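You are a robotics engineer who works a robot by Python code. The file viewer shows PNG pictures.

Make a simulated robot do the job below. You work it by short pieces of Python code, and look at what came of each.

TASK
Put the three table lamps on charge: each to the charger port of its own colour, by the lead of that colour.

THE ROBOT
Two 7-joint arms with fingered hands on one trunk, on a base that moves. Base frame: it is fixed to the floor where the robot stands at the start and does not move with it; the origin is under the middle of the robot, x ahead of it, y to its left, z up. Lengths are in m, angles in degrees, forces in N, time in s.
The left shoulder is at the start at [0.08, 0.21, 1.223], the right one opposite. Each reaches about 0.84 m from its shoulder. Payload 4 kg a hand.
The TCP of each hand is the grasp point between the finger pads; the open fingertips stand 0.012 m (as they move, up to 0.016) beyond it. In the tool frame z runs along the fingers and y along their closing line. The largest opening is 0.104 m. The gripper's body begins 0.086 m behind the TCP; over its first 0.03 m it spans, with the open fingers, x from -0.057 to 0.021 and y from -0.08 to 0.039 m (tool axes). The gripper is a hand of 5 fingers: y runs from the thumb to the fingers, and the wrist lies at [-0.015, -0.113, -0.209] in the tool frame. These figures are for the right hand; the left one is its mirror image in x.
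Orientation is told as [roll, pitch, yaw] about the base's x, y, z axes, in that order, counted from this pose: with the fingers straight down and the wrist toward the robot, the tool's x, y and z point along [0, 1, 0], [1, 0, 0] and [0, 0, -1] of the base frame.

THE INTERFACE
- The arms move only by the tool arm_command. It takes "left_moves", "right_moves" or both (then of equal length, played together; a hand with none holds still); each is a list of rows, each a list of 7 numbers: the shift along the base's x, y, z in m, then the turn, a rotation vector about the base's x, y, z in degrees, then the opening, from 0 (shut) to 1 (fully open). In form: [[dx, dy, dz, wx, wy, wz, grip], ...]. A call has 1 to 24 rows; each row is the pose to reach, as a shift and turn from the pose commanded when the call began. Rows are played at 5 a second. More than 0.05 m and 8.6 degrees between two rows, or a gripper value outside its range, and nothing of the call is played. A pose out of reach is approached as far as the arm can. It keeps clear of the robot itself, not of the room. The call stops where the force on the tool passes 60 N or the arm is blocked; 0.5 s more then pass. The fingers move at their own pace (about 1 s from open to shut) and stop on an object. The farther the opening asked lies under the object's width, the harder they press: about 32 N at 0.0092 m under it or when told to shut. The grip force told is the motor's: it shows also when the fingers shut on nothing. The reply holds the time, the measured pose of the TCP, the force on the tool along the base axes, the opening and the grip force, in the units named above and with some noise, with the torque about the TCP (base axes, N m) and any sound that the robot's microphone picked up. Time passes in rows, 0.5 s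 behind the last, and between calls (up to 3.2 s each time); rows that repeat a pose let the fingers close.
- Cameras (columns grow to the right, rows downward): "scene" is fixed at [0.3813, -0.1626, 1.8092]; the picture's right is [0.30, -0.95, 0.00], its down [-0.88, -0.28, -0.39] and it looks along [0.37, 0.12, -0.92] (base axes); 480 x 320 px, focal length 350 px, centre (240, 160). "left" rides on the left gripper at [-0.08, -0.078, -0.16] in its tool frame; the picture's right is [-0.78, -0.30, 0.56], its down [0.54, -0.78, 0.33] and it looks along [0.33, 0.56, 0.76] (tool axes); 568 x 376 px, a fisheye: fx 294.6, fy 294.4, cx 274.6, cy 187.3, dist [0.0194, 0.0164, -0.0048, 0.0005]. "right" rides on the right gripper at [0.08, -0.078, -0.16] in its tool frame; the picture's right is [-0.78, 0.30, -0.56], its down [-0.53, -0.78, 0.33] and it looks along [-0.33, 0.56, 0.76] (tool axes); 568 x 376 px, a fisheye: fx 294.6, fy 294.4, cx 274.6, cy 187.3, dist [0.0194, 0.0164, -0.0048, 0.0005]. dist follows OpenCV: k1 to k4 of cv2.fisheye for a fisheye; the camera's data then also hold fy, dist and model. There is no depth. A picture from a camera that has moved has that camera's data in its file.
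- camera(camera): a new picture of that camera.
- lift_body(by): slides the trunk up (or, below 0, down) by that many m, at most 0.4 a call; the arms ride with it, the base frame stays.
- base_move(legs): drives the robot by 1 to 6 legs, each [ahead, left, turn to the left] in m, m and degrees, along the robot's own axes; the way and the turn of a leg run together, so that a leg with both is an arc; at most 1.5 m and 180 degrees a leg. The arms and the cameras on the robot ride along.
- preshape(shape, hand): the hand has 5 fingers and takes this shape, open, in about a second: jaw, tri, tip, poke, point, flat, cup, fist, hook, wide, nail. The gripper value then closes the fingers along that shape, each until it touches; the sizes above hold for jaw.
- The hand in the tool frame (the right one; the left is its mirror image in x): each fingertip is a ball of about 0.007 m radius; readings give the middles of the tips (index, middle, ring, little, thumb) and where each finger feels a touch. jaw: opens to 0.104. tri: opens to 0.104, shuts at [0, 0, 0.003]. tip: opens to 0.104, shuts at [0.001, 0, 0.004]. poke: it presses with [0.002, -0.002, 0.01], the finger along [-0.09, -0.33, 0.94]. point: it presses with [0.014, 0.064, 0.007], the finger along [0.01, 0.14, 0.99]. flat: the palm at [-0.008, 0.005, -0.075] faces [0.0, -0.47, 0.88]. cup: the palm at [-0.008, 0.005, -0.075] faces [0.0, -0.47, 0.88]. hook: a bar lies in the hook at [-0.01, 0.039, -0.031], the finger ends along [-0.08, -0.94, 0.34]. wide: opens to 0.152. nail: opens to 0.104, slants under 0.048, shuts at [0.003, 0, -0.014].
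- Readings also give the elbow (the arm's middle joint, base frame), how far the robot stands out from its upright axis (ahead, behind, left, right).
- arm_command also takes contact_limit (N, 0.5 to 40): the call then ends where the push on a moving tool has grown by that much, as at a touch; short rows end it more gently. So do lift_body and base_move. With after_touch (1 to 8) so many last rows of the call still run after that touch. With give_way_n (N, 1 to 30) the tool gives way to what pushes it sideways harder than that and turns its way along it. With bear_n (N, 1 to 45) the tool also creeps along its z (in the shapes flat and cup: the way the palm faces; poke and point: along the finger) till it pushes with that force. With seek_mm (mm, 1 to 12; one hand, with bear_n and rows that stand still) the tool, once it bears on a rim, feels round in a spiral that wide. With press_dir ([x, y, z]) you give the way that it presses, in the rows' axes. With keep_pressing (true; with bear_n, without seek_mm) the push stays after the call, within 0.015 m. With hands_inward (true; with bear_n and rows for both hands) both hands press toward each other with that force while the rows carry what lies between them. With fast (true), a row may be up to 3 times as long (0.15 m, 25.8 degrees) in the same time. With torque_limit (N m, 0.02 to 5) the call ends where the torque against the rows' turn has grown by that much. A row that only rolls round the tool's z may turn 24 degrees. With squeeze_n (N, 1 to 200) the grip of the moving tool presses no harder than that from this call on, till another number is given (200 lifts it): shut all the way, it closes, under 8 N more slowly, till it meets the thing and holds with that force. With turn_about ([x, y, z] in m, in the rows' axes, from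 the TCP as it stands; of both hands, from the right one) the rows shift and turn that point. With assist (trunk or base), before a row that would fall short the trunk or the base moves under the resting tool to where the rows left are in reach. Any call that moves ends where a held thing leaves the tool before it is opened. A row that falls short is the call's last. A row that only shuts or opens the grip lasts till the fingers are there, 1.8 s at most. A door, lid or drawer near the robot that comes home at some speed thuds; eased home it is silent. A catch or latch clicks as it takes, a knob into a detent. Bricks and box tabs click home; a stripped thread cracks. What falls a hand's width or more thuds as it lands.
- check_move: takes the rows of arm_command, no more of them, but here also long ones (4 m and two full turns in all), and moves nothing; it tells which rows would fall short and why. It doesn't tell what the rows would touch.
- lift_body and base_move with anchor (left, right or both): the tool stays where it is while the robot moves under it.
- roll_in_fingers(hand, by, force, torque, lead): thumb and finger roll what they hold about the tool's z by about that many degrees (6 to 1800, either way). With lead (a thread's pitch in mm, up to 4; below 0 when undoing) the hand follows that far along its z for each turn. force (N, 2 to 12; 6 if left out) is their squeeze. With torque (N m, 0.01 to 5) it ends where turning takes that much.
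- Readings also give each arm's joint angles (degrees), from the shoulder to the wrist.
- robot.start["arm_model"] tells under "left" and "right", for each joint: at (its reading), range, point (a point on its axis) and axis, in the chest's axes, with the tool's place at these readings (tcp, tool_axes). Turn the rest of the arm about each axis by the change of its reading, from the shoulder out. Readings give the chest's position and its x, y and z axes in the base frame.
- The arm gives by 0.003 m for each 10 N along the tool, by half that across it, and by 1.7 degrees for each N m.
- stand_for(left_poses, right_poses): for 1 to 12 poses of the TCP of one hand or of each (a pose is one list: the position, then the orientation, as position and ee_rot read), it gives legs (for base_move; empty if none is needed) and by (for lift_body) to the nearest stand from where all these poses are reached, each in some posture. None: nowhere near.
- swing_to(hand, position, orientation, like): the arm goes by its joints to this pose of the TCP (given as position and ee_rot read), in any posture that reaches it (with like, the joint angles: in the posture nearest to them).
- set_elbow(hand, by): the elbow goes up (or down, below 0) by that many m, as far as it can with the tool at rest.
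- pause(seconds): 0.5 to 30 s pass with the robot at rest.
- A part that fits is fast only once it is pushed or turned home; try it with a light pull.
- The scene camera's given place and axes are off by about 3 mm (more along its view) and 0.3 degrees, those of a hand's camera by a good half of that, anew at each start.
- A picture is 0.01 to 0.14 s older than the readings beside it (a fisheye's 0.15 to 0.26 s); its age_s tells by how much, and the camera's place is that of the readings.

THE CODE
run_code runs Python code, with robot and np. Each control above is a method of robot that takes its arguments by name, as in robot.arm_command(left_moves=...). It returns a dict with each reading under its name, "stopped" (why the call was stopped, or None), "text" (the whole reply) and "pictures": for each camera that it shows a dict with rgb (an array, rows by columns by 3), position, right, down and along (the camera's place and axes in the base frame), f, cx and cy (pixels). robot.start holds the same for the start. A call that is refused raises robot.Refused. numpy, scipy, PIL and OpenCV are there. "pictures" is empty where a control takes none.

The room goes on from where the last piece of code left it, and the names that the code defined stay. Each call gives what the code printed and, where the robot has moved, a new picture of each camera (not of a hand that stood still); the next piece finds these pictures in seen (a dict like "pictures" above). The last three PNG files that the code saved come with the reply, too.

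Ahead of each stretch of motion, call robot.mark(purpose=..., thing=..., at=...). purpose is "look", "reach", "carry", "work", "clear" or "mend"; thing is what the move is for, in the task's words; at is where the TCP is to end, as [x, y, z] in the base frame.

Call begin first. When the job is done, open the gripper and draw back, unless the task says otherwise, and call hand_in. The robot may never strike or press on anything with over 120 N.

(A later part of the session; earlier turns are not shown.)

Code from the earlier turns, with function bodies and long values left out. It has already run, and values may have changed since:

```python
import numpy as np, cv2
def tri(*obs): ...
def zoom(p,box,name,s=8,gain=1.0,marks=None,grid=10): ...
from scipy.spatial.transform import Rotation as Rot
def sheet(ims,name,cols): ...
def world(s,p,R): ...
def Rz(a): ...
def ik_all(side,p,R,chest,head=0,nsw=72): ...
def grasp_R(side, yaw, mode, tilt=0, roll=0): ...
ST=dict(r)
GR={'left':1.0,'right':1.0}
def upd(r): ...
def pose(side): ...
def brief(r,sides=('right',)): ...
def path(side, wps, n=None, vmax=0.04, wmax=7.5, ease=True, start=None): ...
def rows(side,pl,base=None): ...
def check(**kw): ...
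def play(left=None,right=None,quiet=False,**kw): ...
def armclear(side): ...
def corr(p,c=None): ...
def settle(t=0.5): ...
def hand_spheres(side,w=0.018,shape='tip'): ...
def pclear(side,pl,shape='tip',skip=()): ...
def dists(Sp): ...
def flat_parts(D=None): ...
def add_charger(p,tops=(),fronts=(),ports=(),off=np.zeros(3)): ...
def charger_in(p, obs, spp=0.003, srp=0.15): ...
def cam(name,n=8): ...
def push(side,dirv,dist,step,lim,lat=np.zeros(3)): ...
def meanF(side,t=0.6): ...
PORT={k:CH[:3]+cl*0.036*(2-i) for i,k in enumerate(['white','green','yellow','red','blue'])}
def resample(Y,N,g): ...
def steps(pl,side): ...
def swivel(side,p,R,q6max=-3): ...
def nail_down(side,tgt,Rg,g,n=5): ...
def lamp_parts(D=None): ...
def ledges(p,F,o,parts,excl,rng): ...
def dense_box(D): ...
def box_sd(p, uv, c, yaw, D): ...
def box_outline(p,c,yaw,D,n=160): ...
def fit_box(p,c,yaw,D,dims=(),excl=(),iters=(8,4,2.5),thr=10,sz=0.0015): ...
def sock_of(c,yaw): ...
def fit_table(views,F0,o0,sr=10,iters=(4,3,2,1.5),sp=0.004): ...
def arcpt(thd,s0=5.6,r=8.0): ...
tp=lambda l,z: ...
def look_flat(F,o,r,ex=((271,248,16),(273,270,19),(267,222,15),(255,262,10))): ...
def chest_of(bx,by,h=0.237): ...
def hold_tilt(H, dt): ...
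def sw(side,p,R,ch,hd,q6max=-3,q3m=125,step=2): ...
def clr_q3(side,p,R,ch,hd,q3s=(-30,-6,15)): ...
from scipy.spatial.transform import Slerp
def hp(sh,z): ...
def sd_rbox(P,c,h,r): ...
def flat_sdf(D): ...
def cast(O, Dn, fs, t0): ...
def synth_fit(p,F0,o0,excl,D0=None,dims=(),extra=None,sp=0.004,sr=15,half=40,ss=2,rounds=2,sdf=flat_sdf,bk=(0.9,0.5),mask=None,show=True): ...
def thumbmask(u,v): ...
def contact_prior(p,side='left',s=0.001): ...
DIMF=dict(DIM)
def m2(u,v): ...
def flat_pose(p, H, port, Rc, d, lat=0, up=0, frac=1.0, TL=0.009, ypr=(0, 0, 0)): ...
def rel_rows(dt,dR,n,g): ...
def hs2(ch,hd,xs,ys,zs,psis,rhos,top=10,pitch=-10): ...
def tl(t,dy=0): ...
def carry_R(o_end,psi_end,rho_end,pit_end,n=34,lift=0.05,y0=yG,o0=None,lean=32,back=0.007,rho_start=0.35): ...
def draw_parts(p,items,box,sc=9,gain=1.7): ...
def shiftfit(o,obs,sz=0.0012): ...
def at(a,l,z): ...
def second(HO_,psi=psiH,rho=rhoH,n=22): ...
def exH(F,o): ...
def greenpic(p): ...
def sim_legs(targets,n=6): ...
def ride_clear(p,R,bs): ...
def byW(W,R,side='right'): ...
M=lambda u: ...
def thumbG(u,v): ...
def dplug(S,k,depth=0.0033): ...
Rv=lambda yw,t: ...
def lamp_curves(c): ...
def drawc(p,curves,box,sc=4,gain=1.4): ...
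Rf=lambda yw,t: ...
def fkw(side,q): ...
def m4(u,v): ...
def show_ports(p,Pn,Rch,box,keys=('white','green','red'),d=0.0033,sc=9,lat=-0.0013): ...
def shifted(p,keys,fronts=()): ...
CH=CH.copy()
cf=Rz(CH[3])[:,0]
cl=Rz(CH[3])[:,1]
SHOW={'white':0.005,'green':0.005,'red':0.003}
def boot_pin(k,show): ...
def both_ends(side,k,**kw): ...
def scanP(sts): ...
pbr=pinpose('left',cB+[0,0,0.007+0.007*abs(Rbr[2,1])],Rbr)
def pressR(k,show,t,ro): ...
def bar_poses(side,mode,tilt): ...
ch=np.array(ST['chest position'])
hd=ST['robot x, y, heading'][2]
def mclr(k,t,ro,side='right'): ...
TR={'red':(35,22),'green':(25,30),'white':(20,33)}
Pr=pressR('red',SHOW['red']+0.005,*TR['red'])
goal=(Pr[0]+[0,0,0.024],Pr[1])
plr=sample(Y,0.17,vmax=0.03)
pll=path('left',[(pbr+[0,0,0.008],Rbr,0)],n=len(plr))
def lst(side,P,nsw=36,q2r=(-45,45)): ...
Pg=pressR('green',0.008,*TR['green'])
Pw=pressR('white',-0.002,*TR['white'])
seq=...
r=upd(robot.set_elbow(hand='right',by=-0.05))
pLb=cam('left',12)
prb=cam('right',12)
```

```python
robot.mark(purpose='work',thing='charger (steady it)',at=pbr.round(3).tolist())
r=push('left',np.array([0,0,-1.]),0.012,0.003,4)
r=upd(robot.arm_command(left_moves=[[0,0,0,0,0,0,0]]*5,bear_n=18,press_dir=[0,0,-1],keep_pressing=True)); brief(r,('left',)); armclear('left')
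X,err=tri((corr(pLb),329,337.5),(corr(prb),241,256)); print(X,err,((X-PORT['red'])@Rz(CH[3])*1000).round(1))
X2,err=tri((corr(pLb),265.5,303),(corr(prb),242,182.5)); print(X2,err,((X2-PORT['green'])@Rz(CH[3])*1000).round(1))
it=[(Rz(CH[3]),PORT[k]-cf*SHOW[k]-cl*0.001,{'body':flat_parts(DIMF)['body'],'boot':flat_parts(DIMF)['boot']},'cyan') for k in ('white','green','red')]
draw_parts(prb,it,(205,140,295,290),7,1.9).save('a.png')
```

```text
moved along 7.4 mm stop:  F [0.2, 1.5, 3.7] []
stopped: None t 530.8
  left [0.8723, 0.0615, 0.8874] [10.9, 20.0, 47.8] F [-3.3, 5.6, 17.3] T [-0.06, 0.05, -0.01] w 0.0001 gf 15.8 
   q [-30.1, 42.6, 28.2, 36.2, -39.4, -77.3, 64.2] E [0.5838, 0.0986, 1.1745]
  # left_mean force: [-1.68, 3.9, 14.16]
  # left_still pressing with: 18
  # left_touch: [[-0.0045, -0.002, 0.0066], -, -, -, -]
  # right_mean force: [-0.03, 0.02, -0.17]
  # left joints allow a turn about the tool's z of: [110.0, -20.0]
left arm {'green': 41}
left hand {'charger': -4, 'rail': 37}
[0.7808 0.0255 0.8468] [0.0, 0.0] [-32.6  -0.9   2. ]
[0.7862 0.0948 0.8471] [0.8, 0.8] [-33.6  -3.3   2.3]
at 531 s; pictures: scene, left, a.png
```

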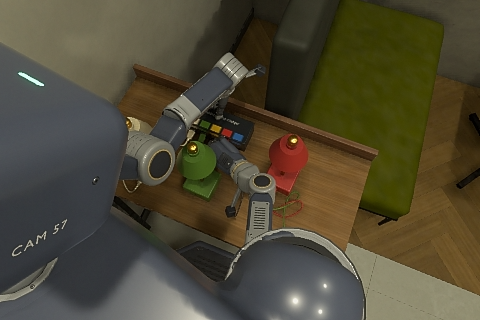

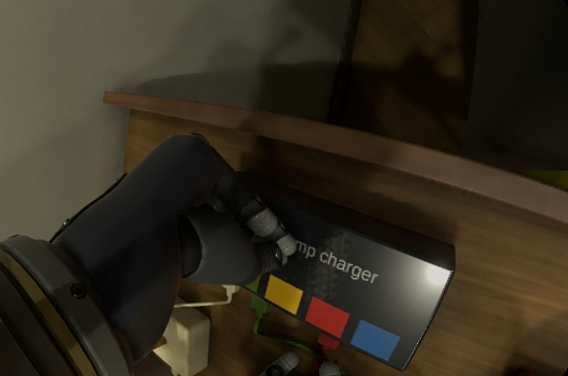

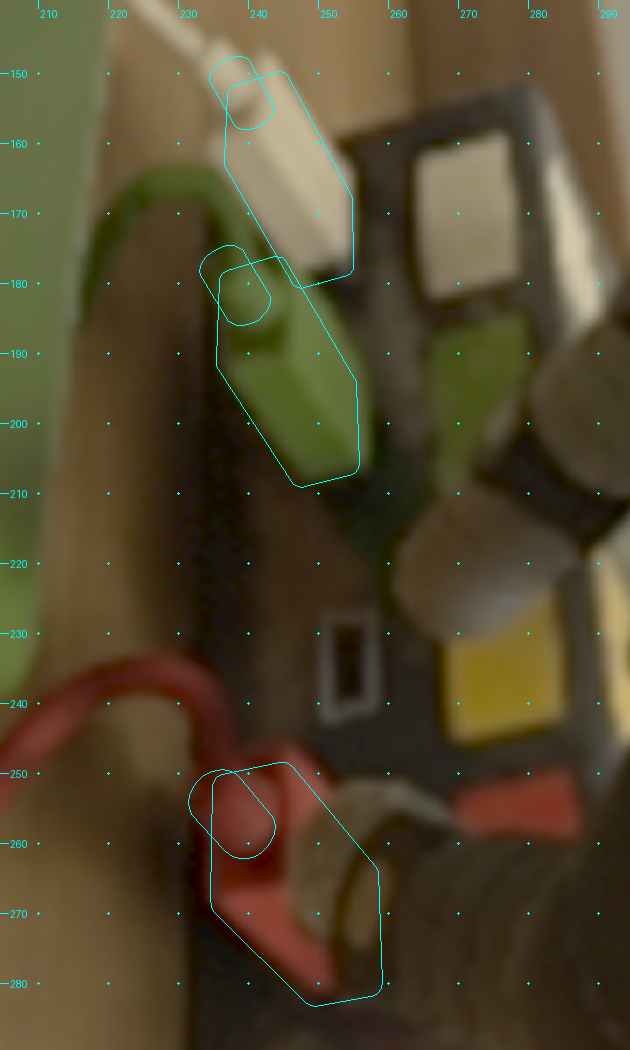

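```python
Rc=Rz(CH[3]); pn,Rn=pose('right'); midt=np.array(ST['right_fingertips'])[[0,4]].mean(0)
pt,Rt=prb['tool']; tgt=PORT['red']+Rc@[-(0.003+0.0268+0.009),-0.0005,0.0008]; d=tgt-(pt+Rt@midt); print(d)
robot.mark(purpose='reach',thing='red lead, flat plug (to press it home)',at=(pn+d).round(3).tolist())
r=upd(robot.arm_command(right_moves=[[*map(float,d*s),0,0,0,g] for s,g in ((0.3,0.16),(0.6,0.14),(0.85,0.12),(1,0.11))],contact_limit=4)); GR['right']=0.11; brief(r); r2=settle()
p=cam('right',12); pL=cam('left',12); pt,Rt=p['tool']; print(((np.array(r2['right_fingertips'])[[0,4]]@Rt.T+pt-PORT['red'])@Rc*1000).round(1))
sheet([draw_parts(p,it,(225,190,305,280),7,1.9),zoom(pL,(285,300,375,376),None,7,1.7)],'a.png',2)
```

```text
[ 0.0004 -0.0009 -0.0207]
stopped: None t 533.6
  right [0.7715, 0.0257, 0.8506] [-35.3, -21.8, 84.6] F [-0.2, -0.9, -0.1] T [-0.01, 0.0, 0.0] w 0.0103 gf 0.0 
   q [53.6, 4.5, -81.6, 59.1, 101.8, -30.5, -147.1] E [0.3968, -0.2338, 1.1076]
  # left_still pressing with: 18
  # left_touch: [[-0.0043, -0.002, 0.0071], -, -, -, -]
  # right joints allow a turn about the tool's z of: [130.0, -250.0]
[[-40.7  13.3   7.9]
 [-40.6 -13.2  -0.5]]
at 542 s; pictures: scene, right, a.png
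```

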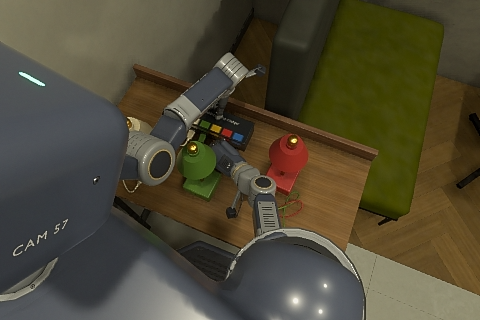

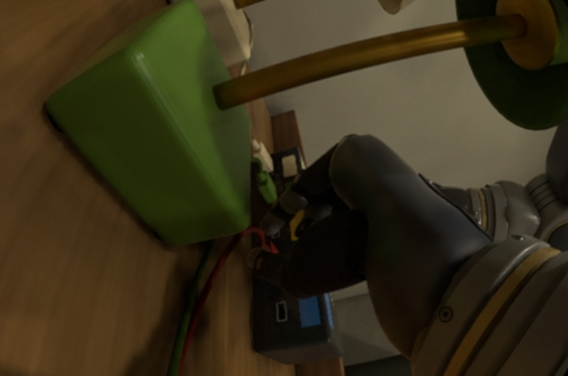

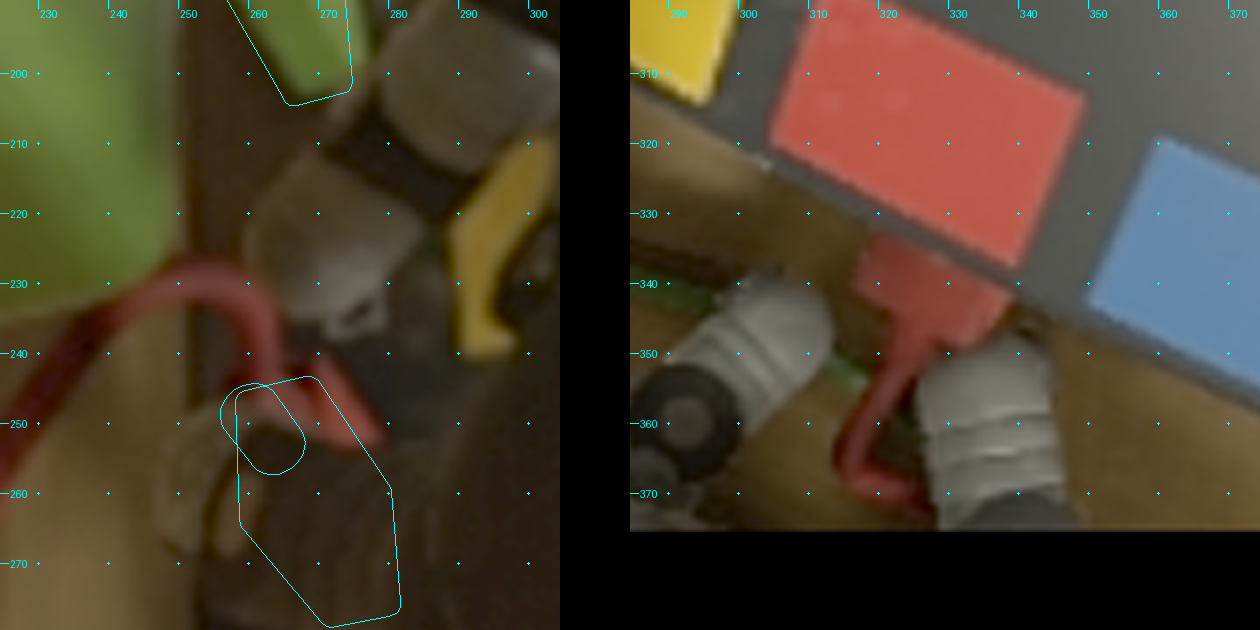

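```python
robot.mark(purpose='work',thing='red lead, flat plug (press home)',at=(pose('right')[0]+cf*0.008).round(3).tolist())
d=Rc@[0.001,0.0005,-0.0025]
r=upd(robot.arm_command(right_moves=[[*map(float,d),0,0,0,0.08],[*map(float,d),0,0,0,0],[*map(float,d),0,0,0,0]],squeeze_n=10)); GR['right']=0; brief(r)
Rch=Rc; r=push('right',cf,0.010,0.0015,6); f=meanF('right')
p=cam('right',12); pL=cam('left',12); pt,Rt=p['tool']; print(((np.array(ST['right_fingertips'])[[0,4]]@Rt.T+pt-PORT['red'])@Rc*1000).round(1))
sheet([draw_parts(p,it,(225,190,305,280),7,1.9),zoom(pL,(285,300,375,376),None,7,1.7)],'a.png',2); pL0=pL
```

```text
stopped: None t 544.0
  right [0.7733, 0.0259, 0.8489] [-35.3, -21.8, 84.6] F [-1.2, -1.8, -0.3] T [-0.03, 0.04, -0.03] w 0.0071 gf 4.2 
   q [50.0, 5.9, -80.4, 58.2, 105.3, -29.3, -148.3] E [0.4042, -0.2442, 1.1088]
  # left_mean force: [-2.38, 4.99, 16.19]
  # left_still pressing with: 18
  # left_touch: [[-0.0039, -0.0024, 0.0068], -, -, -, -]
  # right_mean force: [-1.06, -0.5, 0.03]
  # right_touch: [[0.0022, 0.0024, 0.0039], -, -, -, [-0.0012, -0.0053, 0.0056]]
  # right joints allow a turn about the tool's z of: [140.0, -250.0]
moved along -0.3 mm stop: stopped in row 5 (right hand): the force on the tool changed F [-3.2, -0.4, -0.3] ['right_touch: [[0.002, 0.0018, 0.0051], -, -, -, [-0.0002, -0.005, 0.0065]]']
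mean F (ahead,left,up) [-2.84 -0.19 -0.19] T [0.01, -0.03, 0.02] 0.0034
[[-38.2   6.1   3.3]
 [-37.8  -8.2  -2.5]]
at 554 s; pictures: scene, right, a.png
```

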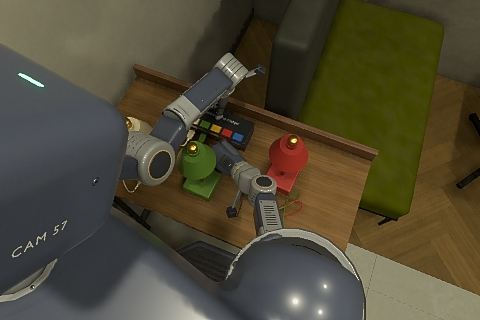

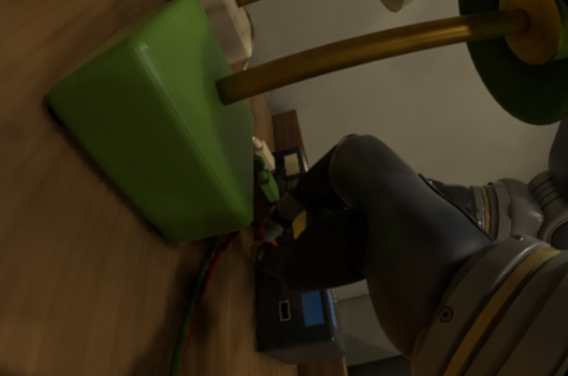

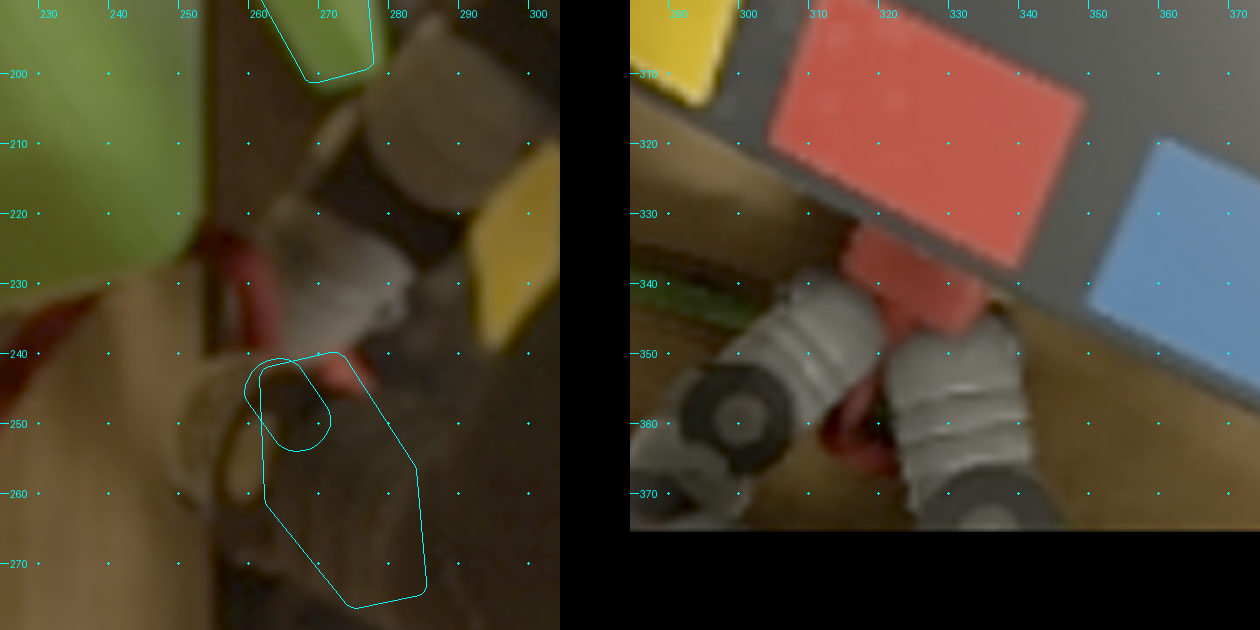

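```python
def press(side,F,n=8,off=(0,0,0),ax=None,g=None):
    ax=cf if ax is None else ax; o=Rch@np.array(off,float); p0=pose(side)[0]
    r=upd(robot.arm_command(**{side+'_moves':[[*map(float,o*min(1,(i+1)/3)),0,0,0,GR[side]] for i in range(n)]},bear_n=F,press_dir=[*map(float,ax)]))
    print('heard',r.get('heard'),'stop',r['stopped'],'went',((pose(side)[0]-p0)@Rch*1000).round(1),'F',(np.array(r[side+'_force'])@Rch).round(1),'w',r[side+'_width'],r.get(side+'_touch'),'| other F',r[('left' if side=='right' else 'right')+'_force']); return r
r=press('right',16,8,(0,-0.0005,0.0007))
pL=cam('left',12); sheet([zoom(pL0,(285,300,375,376),None,7,1.7),zoom(pL,(285,300,375,376),None,7,1.7)],'a.png',2)
```

```text
heard snap stop None went [1.4 1.9 0.9] F [-16.   -4.4   1.2] w 0.0035 [[-0.0006, 0.0049, 0.0081], None, None, None, [-0.0023, -0.009, 0.0082]] | other F [0.4, 5.5, 16.6]
at 562 s; pictures: scene, right, a.png
```

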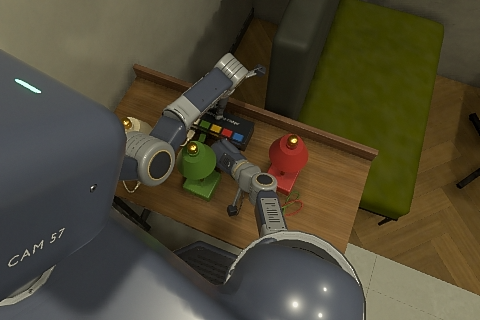

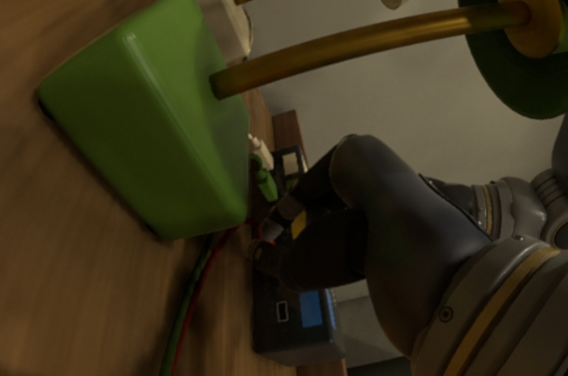

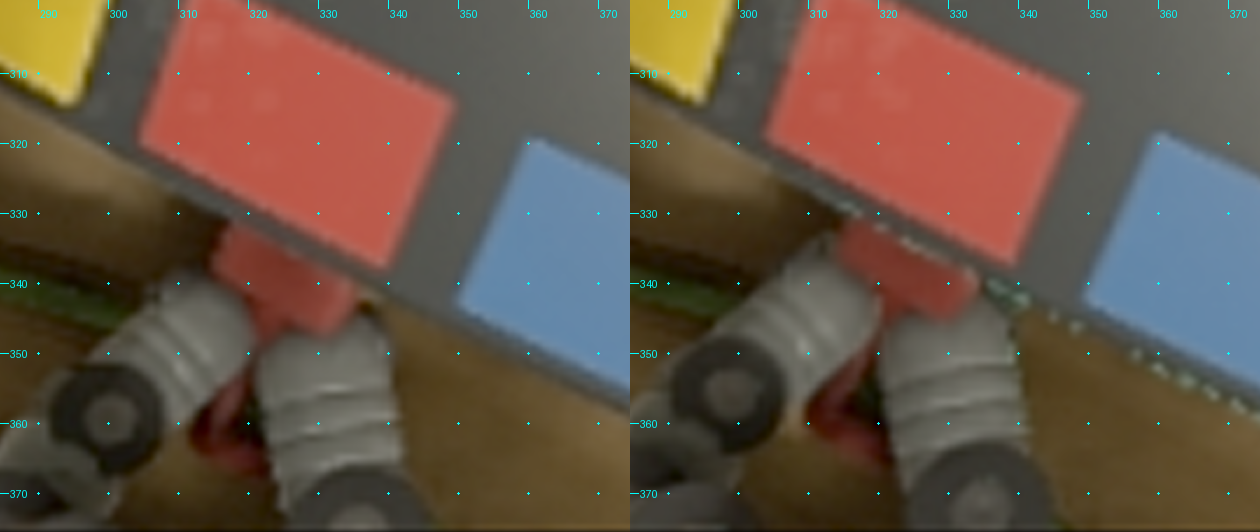

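```python
robot.mark(purpose='reach',thing='green lead, flat plug (to press it home)',at=Pg[0].round(3).tolist())
b=-cf*0.0055
r=upd(robot.arm_command(right_moves=[[*map(float,b*0.6),0,0,0,0],[*map(float,b),0,0,0,0.05],[*map(float,b*1.3),0,0,0,0.12]])); GR['right']=0.12; brief(r)
pn,Rn=pose('right'); Rg_=grasp_R('right',CH[3],'l',*TR['green']); tg=PORT['green']+Rc@[-(0.005+0.0268+0.0105),-0.003,0.001]; pg_=tg-Rg_@midt
sl=Slerp([0,1],Rot.from_matrix([Rn,Rg_]))
pl=path('right',[(pn+[-0.002,0.003,0.02],sl(0.1).as_matrix(),0.12),((pn+pg_)/2+[0,0,0.027],sl(0.55).as_matrix(),0.12),(pg_+[0,-0.002,0.016],Rg_,0.12)],vmax=0.02); pclear('right',pl); print([clr_q3('right',a[0],a[1],ch,hd,(-80,-40,0)) for a in pl]); check(right=pl)
```

```text
stopped: None t 563.4
  right [0.7759, 0.0262, 0.8496] [-35.1, -21.8, 84.7] F [-1.1, -0.1, 0.1] T [-0.03, -0.02, -0.01] w 0.0144 gf 0.1 
   q [47.5, 6.9, -78.8, 57.7, 106.6, -29.2, -148.4] E [0.4068, -0.2477, 1.1121]
  # left_still pressing with: 18
  # left_touch: [[-0.004, -0.0027, 0.0065], -, -, -, -]
  # right joints allow a turn about the tool's z of: [140.0, -250.0]
right 5 16:red 11:red 9:red 10:red 14:red
[[19, 19, 19], [14, 14, 14], [11, 11, 11], [13, 13, 13], [17, 17, 17]]
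every row is in reach
right fingertips at the last pose, as now bent (base frame): [[0.779, 0.106, 0.869], [0.761, 0.068, 0.903], [0.771, 0.056, 0.914], [0.779, 0.049, 0.923], [0.776, 0.081, 0.855]]
at 564 s; pictures: scene, right
```

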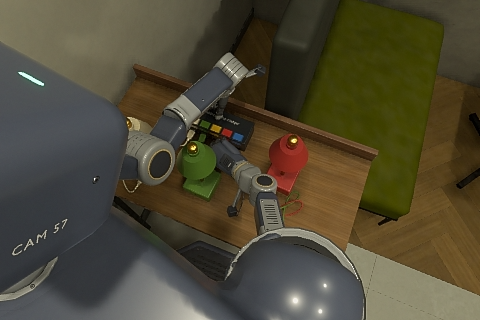

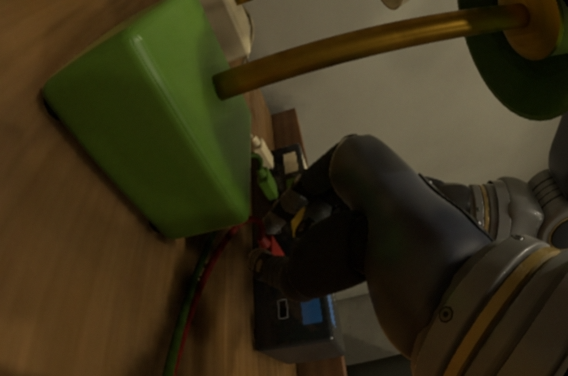

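```python
best=None
for s1 in (0,0.15,0.3):
  for s2 in (0.5,0.65,0.8):
    q=path('right',[(pn+[-0.003,0.003,0.019],Rn,0.12),(pn*0.6+pg_*0.4+[0,0,0.024],sl(s1).as_matrix(),0.12),(pn*0.2+pg_*0.8+[0,0,0.024],sl(s2).as_matrix(),0.12),(pg_+[0,-0.001,0.014],Rg_,0.12)],vmax=0.02,n=8)
    c=min(min(v.min() for k,v in dists(world(hand_spheres('right',0.013),a[0],a[1])).items() if k!='table') for a in q)
    if best is None or c>best[0]: best=(c,s1,s2,q)
print(best[:3]); pl=best[3]; pclear('right',pl); print([round(min(dplug(world(hand_spheres('right',0.013),a[0],a[1]),k).min() for k in ('red','green'))*1000) for a in pl])
r=play(right=pl,contact_limit=5); armclear('right'); r2=settle()
p=cam('right',12); pL=cam('left',12); pt,Rt=p['tool']; print(((np.array(r2['right_fingertips'])[[0,4]]@Rt.T+pt-PORT['green'])@Rc*1000).round(1))
it=[(Rc,PORT[k]-cf*s-cl*0.001,{'body':flat_parts(DIMF)['body'],'boot':flat_parts(DIMF)['boot']},'cyan') for k,s in (('white',0.005),('green',0.005),('red',0.0))]
sheet([draw_parts(p,it,(210,180,300,290),7,2.1),zoom(pL,(215,265,325,376),None,7,1.7)],'a.png',2)
```

```text
(np.float64(0.015646791097746575), 0.3, 0.65)
right 8 19:red 20:red 17:red 15:red 16:red 15:green 15:red 15:red
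[1, 6, 9, 11, 19, 21, 14, 7]
stopped: None t 569.9
  right [0.7746, 0.0945, 0.862] [-25.1, -29.9, 84.8] F [-0.1, 0.0, -1.1] T [0.0, -0.01, -0.01] w 0.0124 gf 0.1 
   q [16.2, 15.9, -64.3, 50.3, 125.3, -29.0, -144.1] E [0.4672, -0.2488, 1.1166]
  # left_still pressing with: 18
  # left_touch: [[-0.0044, -0.0026, 0.007], -, -, -, -]
  # right joints allow a turn about the tool's z of: [30.0, -90.0]
right arm {'green': 49, 'red': 12, 'red_base': 75}
right hand {'green': 22, 'green_base': 24, 'red': 17, 'charger': 35, 'table': 22}
[[-42.1   8.   22.6]
 [-42.7 -15.4   8.9]]
at 578 s; pictures: scene, right, a.png
```

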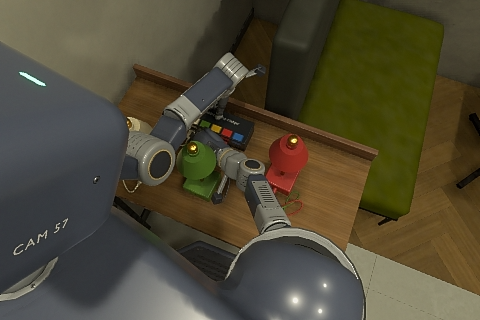

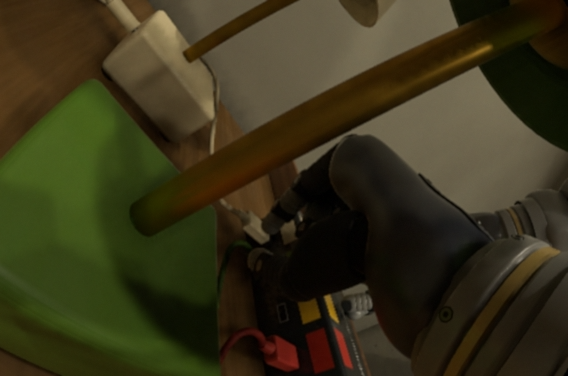

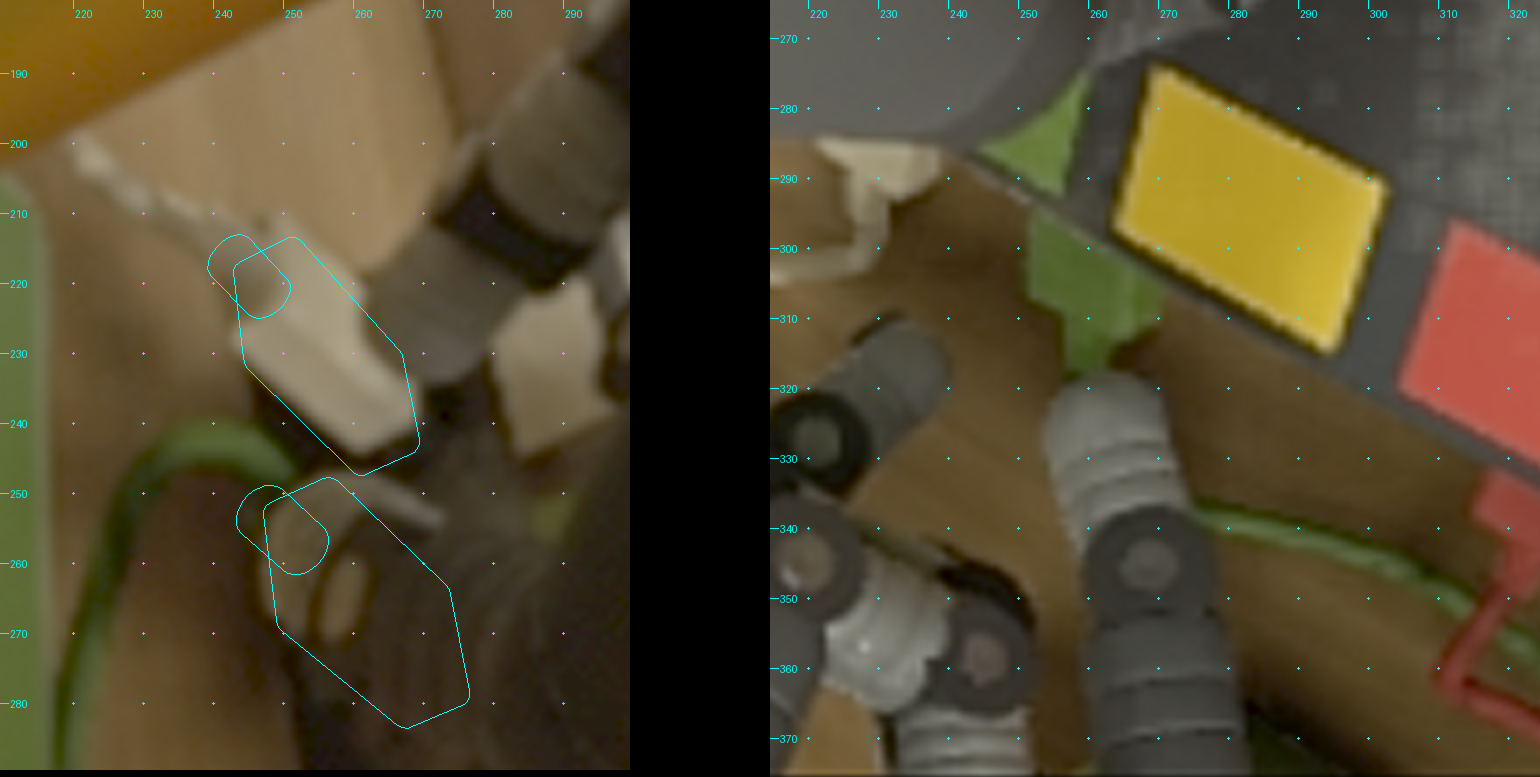

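```python
d=Rc@[0.0005,0.0012,-0.0145]
r=upd(robot.arm_command(right_moves=[[*map(float,d*s),0,0,0,g] for s,g in ((0.35,0.12),(0.75,0.12),(1,0.085))],contact_limit=4)); GR['right']=0.085; brief(r); r2=settle()
p=cam('right',12); pL=cam('left',12); pt,Rt=p['tool']; print(((np.array(r2['right_fingertips'])[[0,4]]@Rt.T+pt-PORT['green'])@Rc*1000).round(1))
sheet([draw_parts(p,it,(210,180,300,290),7,2.1),zoom(pL,(215,265,325,376),None,7,1.7)],'a.png',2)
```

```text
stopped: None t 581.6
  right [0.7771, 0.0939, 0.8488] [-25.2, -29.8, 84.8] F [0.3, -0.3, -0.7] T [-0.05, 0.01, 0.0] w 0.0121 gf 10.1 
   q [10.1, 16.9, -59.3, 45.1, 130.9, -30.4, -149.9] E [0.4731, -0.2427, 1.1188]
  # left_still pressing with: 18
  # left_touch: [[-0.0037, -0.0021, 0.007], -, -, -, -]
  # right_touch: [[0.0017, 0.0015, 0.0027], -, -, -, [0.0011, -0.0035, 0.0032]]
  # right joints allow a turn about the tool's z of: [30.0, -90.0]
[[-43.2   2.5   4.8]
 [-42.9 -12.6  -3. ]]
at 590 s; pictures: scene, right, a.png
```

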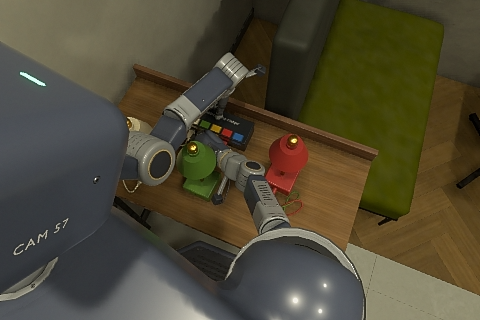

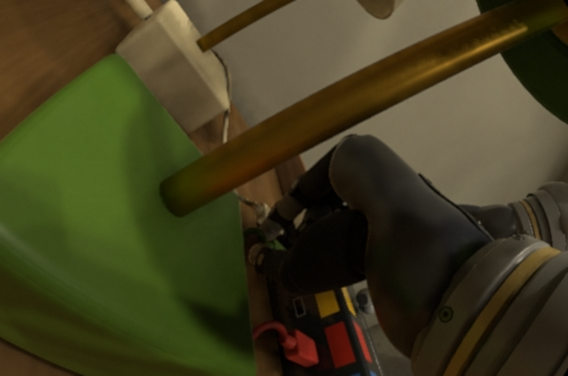

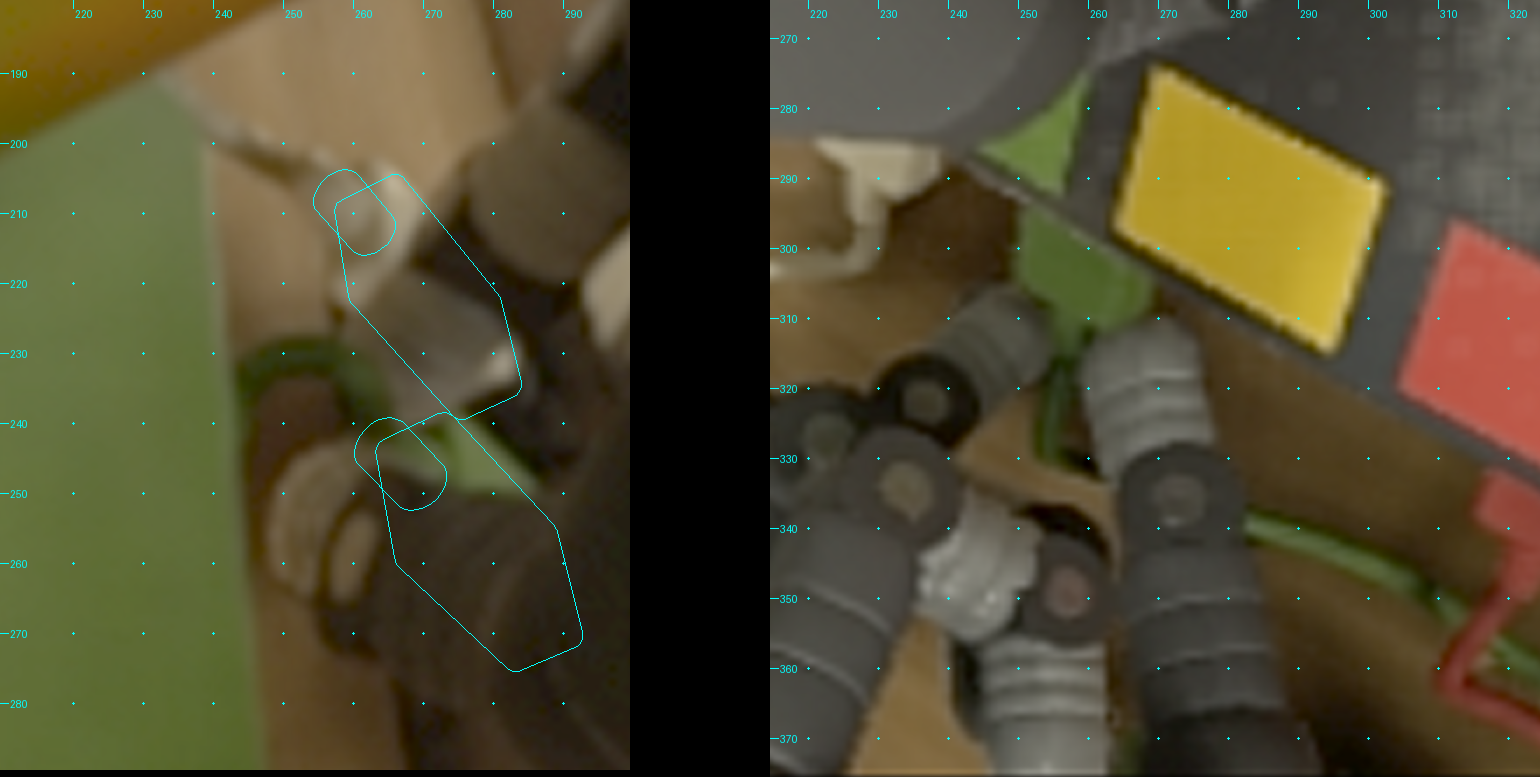

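```python
robot.mark(purpose='work',thing='green lead, flat plug (press home)',at=(pose('right')[0]+cf*0.008).round(3).tolist()); pL0=pL
GR['right']=0
r=upd(robot.arm_command(right_moves=[[*map(float,Rc@[0.002,0.0008,0.0003]),0,0,0,0]])); print((np.array(r['right_force'])@Rc).round(1),r['right_width'])
r=press('right',16,10,(0,0,0.0007))
pL=cam('left',12); sheet([zoom(pL0,(215,265,325,376),None,6,1.7),zoom(pL,(215,265,325,376),None,6,1.7)],'a.png',2)
```

```text
[-1.9 -0.4  0.7] 0.0033
heard snap stop None went [6.6 1.1 1.1] F [-15.9  -2.8   2. ] w 0.0028 [[-0.0002, 0.0032, 0.0066], None, None, None, [0.0005, -0.0058, 0.0054]] | other F [1.0, 5.0, 17.4]
at 597 s; pictures: scene, right, a.png
```

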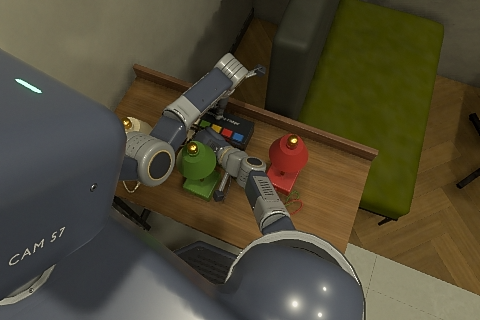

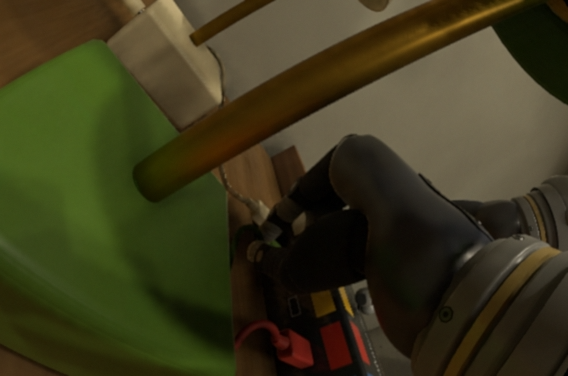

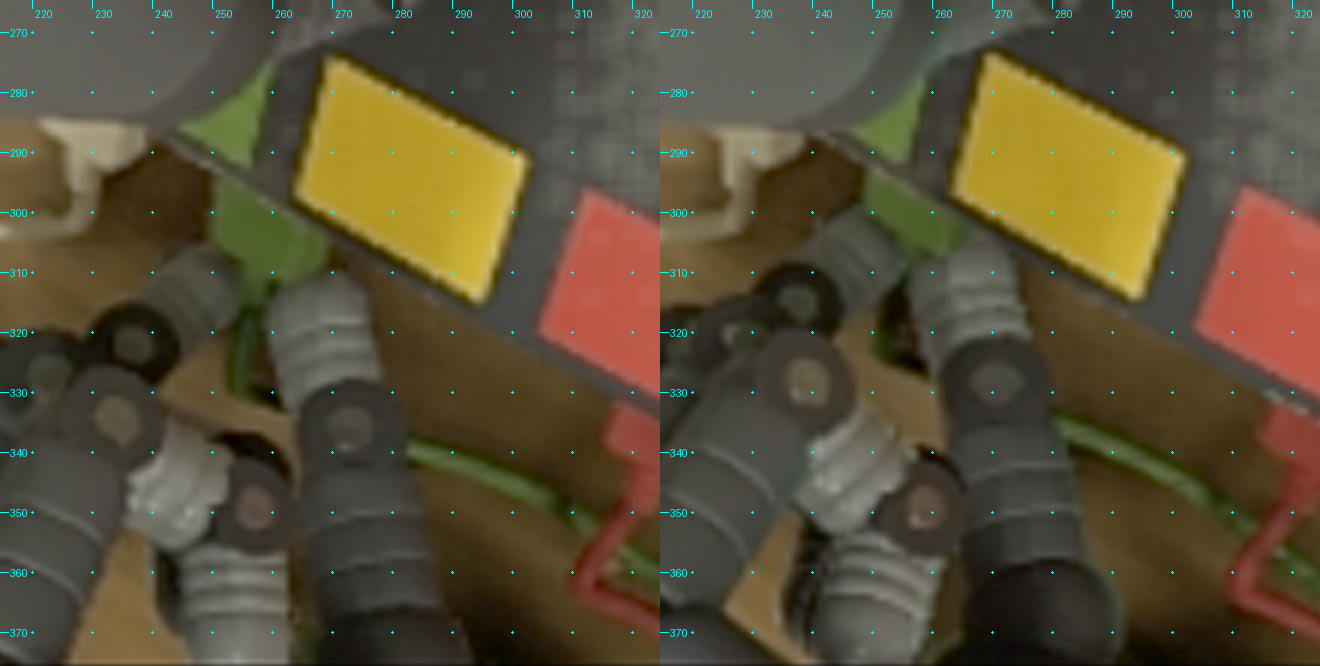

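```python
Rw_=grasp_R('right',CH[3],'l',*TR['white']); tw_=PORT['white']+Rc@[-(0.005+0.0268+0.0095),-0.0015,0.0005]; pw_=tw_-Rw_@midt
robot.mark(purpose='reach',thing='white lead, flat plug (to press it home)',at=pw_.round(3).tolist())
b=-cf*0.0055
r=upd(robot.arm_command(right_moves=[[*map(float,b*0.6),0,0,0,0],[*map(float,b),0,0,0,0.05],[*map(float,b*1.4),0,0,0,0.13]])); GR['right']=0.13; brief(r)
pn,Rn=pose('right'); sl=Slerp([0,1],Rot.from_matrix([Rn,Rw_])); best=None
for s1 in (0.2,0.4,0.6):
  for dz in (0.017,0.02):
    q=path('right',[(pn+[-0.003,0.005,0.014],Rn,0.13),(pn*0.5+pw_*0.5+[0,0,dz],sl(s1).as_matrix(),0.13),(pw_+[0,-0.003,0.014],Rw_,0.13)],n=6)
    c=min(min(v.min() for k,v in dists(world(hand_spheres('right',0.013),a[0],a[1])).items() if k!='table') for a in q)
    if best is None or c>best[0]: best=(c,s1,dz,q)
print(best[:3]); pl=best[3]; pclear('right',pl); print([round(min(dplug(world(hand_spheres('right',0.013),a[0],a[1]),k,s).min() for k,s in (('white',0.005),('green',0)))*1000) for a in pl]); print([clr_q3('right',a[0],a[1],ch,hd,(-60,-30)) for a in pl]); check(right=pl)
```

```text
stopped: None t 598.9
  right [0.7861, 0.0939, 0.8505] [-25.1, -30.0, 84.6] F [-0.6, 0.1, 0.9] T [0.04, -0.03, -0.03] w 0.0174 gf 0.1 
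   q [8.0, 18.4, -57.6, 43.5, 131.7, -31.0, -149.8] E [0.4821, -0.2427, 1.1203]
  # left_still pressing with: 18
  # left_touch: [[-0.0041, -0.0028, 0.0066], -, -, -, -]
  # right joints allow a turn about the tool's z of: [30.0, -90.0]
(np.float64(0.014720945598060836), 0.4, 0.02)
right 6 14:red 15:red 15:red 15:green 15:green 17:green
[2, 3, 5, 6, 7, 5]
[[17, 17], [17, 17], [18, 18], [21, 21], [24, 24], [26, 27]]
every row is in reach
right fingertips at the last pose, as now bent (base frame): [[0.783, 0.143, 0.867], [0.769, 0.101, 0.899], [0.781, 0.09, 0.91], [0.789, 0.083, 0.917], [0.781, 0.118, 0.852]]
at 600 s; pictures: scene, right
```

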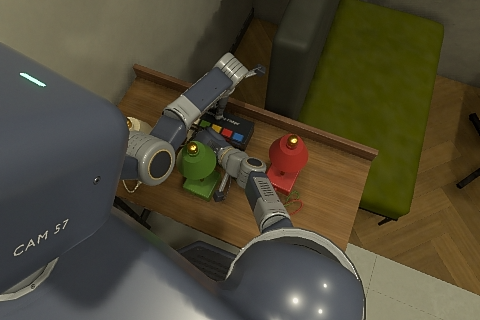

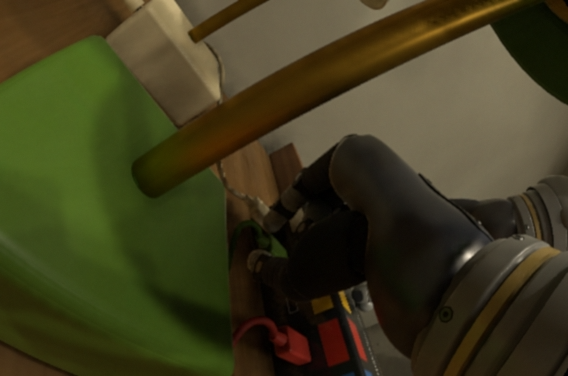

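```python
r=play(right=pl,contact_limit=5); armclear('right'); r2=settle()
p=cam('right',12); pL=cam('left',12); pt,Rt=p['tool']; print(((np.array(r2['right_fingertips'])[[0,4]]@Rt.T+pt-PORT['white'])@Rc*1000).round(1))
it=[(Rc,PORT[k]-cf*s-cl*0.001,{'body':flat_parts(DIMF)['body'],'boot':flat_parts(DIMF)['boot']},'cyan') for k,s in (('white',0.005),('green',0.0),('red',0.0))]
sheet([draw_parts(p,it,(210,200,310,320),6,2.1),zoom(pL,(180,255,300,376),None,6,1.7)],'a.png',2)
```

```text
stopped: stopped in row 4 (right hand): the force on the tool changed by as much as was asked; the commanded pose now lies on the row's line, as far along as the tool got t 603.5
  right [0.7812, 0.1079, 0.8664] [-23.3, -30.4, 84.3] F [-1.2, -3.0, -1.2] T [-0.06, 0.02, -0.06] w 0.0133 gf 0.1 
   q [9.6, 18.4, -60.8, 48.1, 127.3, -28.4, -142.0] E [0.4823, -0.243, 1.118]
  # left_still pressing with: 18
  # left_touch: [[-0.0043, -0.002, 0.0073], -, -, -, -]
  # right_touch: [-, -, -, -, [-0.0054, -0.0181, 0.012]]
  # right joints allow a turn about the tool's z of: [30.0, -80.0]
  # stopped in row 4 (right hand): the force on the tool changed by as much as was asked; the commanded pose now lies on the row's line, as far along as the tool got
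right arm {'green': 39, 'red': 16, 'red_base': 77}
right hand {'green': 16, 'green_base': 31, 'red': 17, 'charger': 30, 'table': 26}
[[-37.8 -12.2  26. ]
 [-36.9 -38.2  13.2]]
at 612 s; pictures: scene, right, a.png
```

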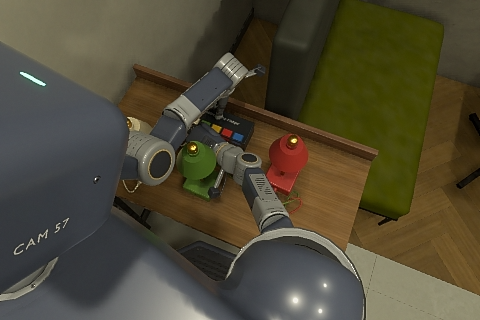

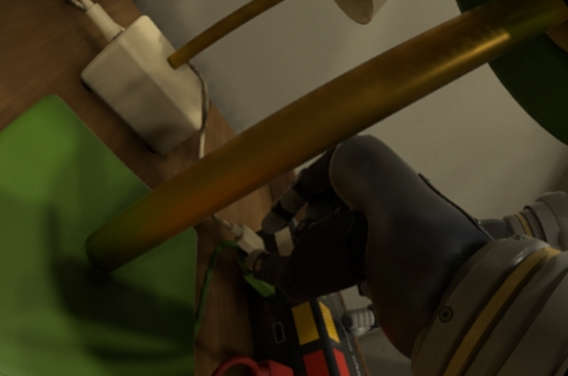

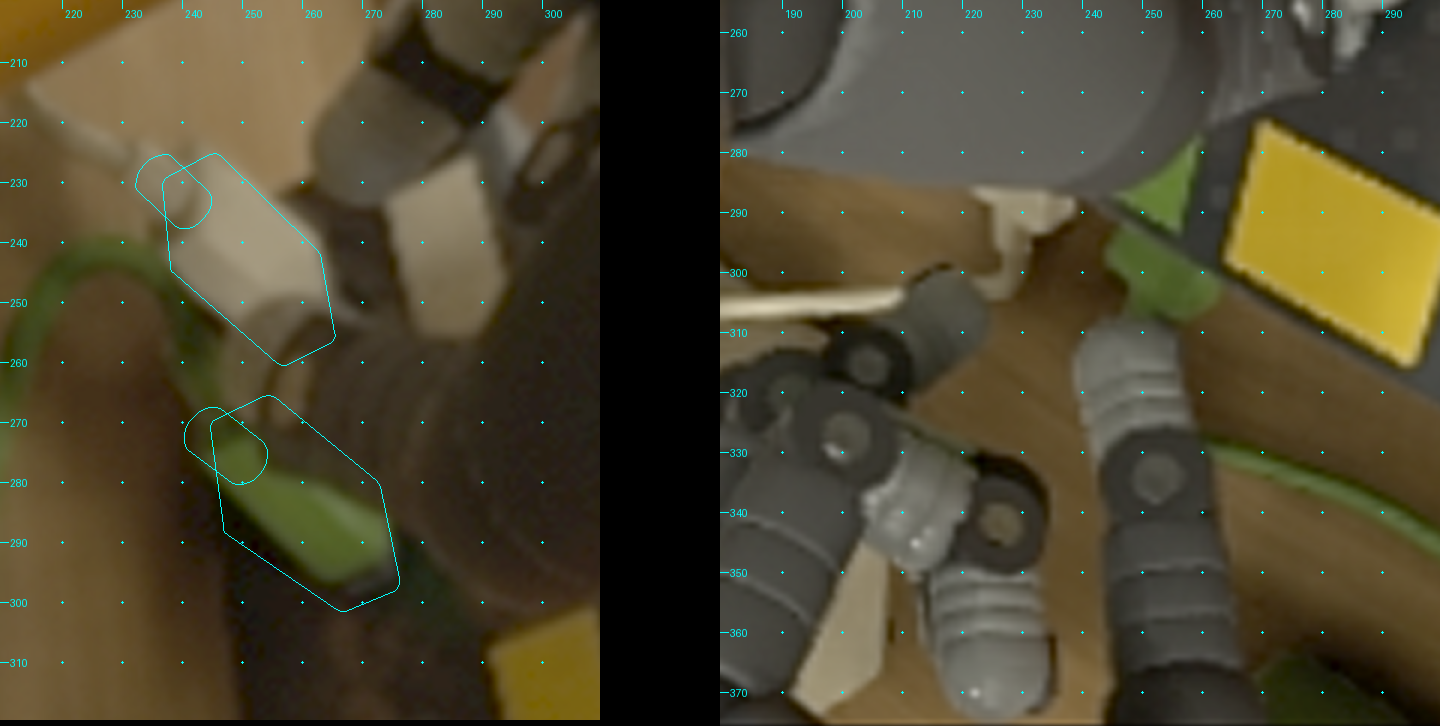

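```python
t=np.array(r2['right_touch'][4]); print(t,((pt+Rt@t-PORT['green'])@Rc*1000).round(1),((np.array(r2['right_fingertips'])[[0,4]]@Rt.T+pt-PORT['green'])@Rc*1000).round(1),(np.array(r2['right_mean force'])@Rc).round(1))
sheet([zoom(p,(205,230,295,320),None,8,2.3),zoom(pL,(215,270,290,345),None,9,1.9)],'a.png',2)
```

```text
[-0.0061 -0.0173  0.0107] [-28.2  -1.5   7.6] [[-37.8  23.8  26. ]
 [-36.9  -2.3  13.2]] [-1.8 -4.4 -1.2]
at 612 s; pictures: a.png
```

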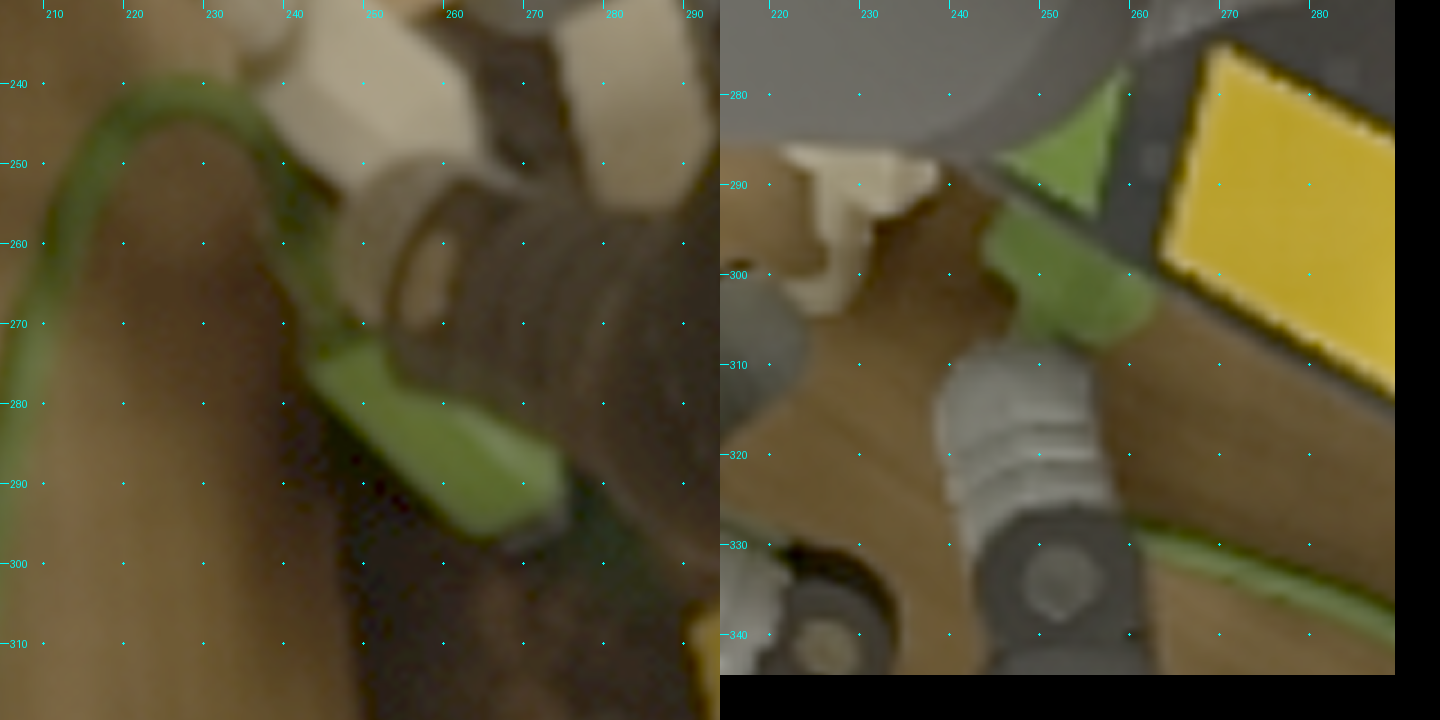

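```python
robot.mark(purpose='mend',thing='green lead, flat plug',at=(pose('right')[0]+Rc@[-0.007,-0.004,0.002]).round(3).tolist())
r=upd(robot.arm_command(right_moves=[[*map(float,Rc@np.array(d)),0,0,0,0.13] for d in ((-0.002,-0.004,-0.001),(-0.007,-0.004,0.002))])); brief(r); r2=settle(); print(r2.get('right_touch'),r2['right_mean force'])
p=cam('right',16); pL=cam('left',16); pt,Rt=p['tool']; print(((np.array(r2['right_fingertips'])[[0,4]]@Rt.T+pt-PORT['green'])@Rc*1000).round(1))
ob=add_charger(pL,('yellow','red','blue')); Pn,Rq=charger_in(pL,ob)
sheet([draw_parts(p,it,(205,215,305,320),7,2.2),show_ports(pL,Pn,Rq,(225,270,345,375),d=0.0,sc=7,lat=-0.001)],'a.png',2); zoom(p,(205,310,325,376),None,8,2.2).save('b.png')
```

```text
stopped: None t 613.7
  right [0.776, 0.1058, 0.8696] [-23.4, -30.6, 84.5] F [-0.6, 0.0, -0.1] T [0.01, -0.01, 0.01] w 0.0135 gf 0.1 
   q [12.6, 17.1, -62.2, 50.2, 124.5, -28.7, -140.7] E [0.4726, -0.2448, 1.1167]
  # left_still pressing with: 18
  # left_touch: [[-0.0042, -0.0029, 0.0081], -, -, -, -]
  # right joints allow a turn about the tool's z of: [30.0, -80.0]
None [-0.21, -0.01, -0.12]
[[-43.1  20.3  29.6]
 [-42.2  -5.7  16.9]]
charger shift [-0.53 -1.1  -0.5  -0.02  0.01 -0.18] sd [0.25 0.15 0.33 0.14 0.15 0.14]
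at 625 s; pictures: scene, right, a.png, b.png
```

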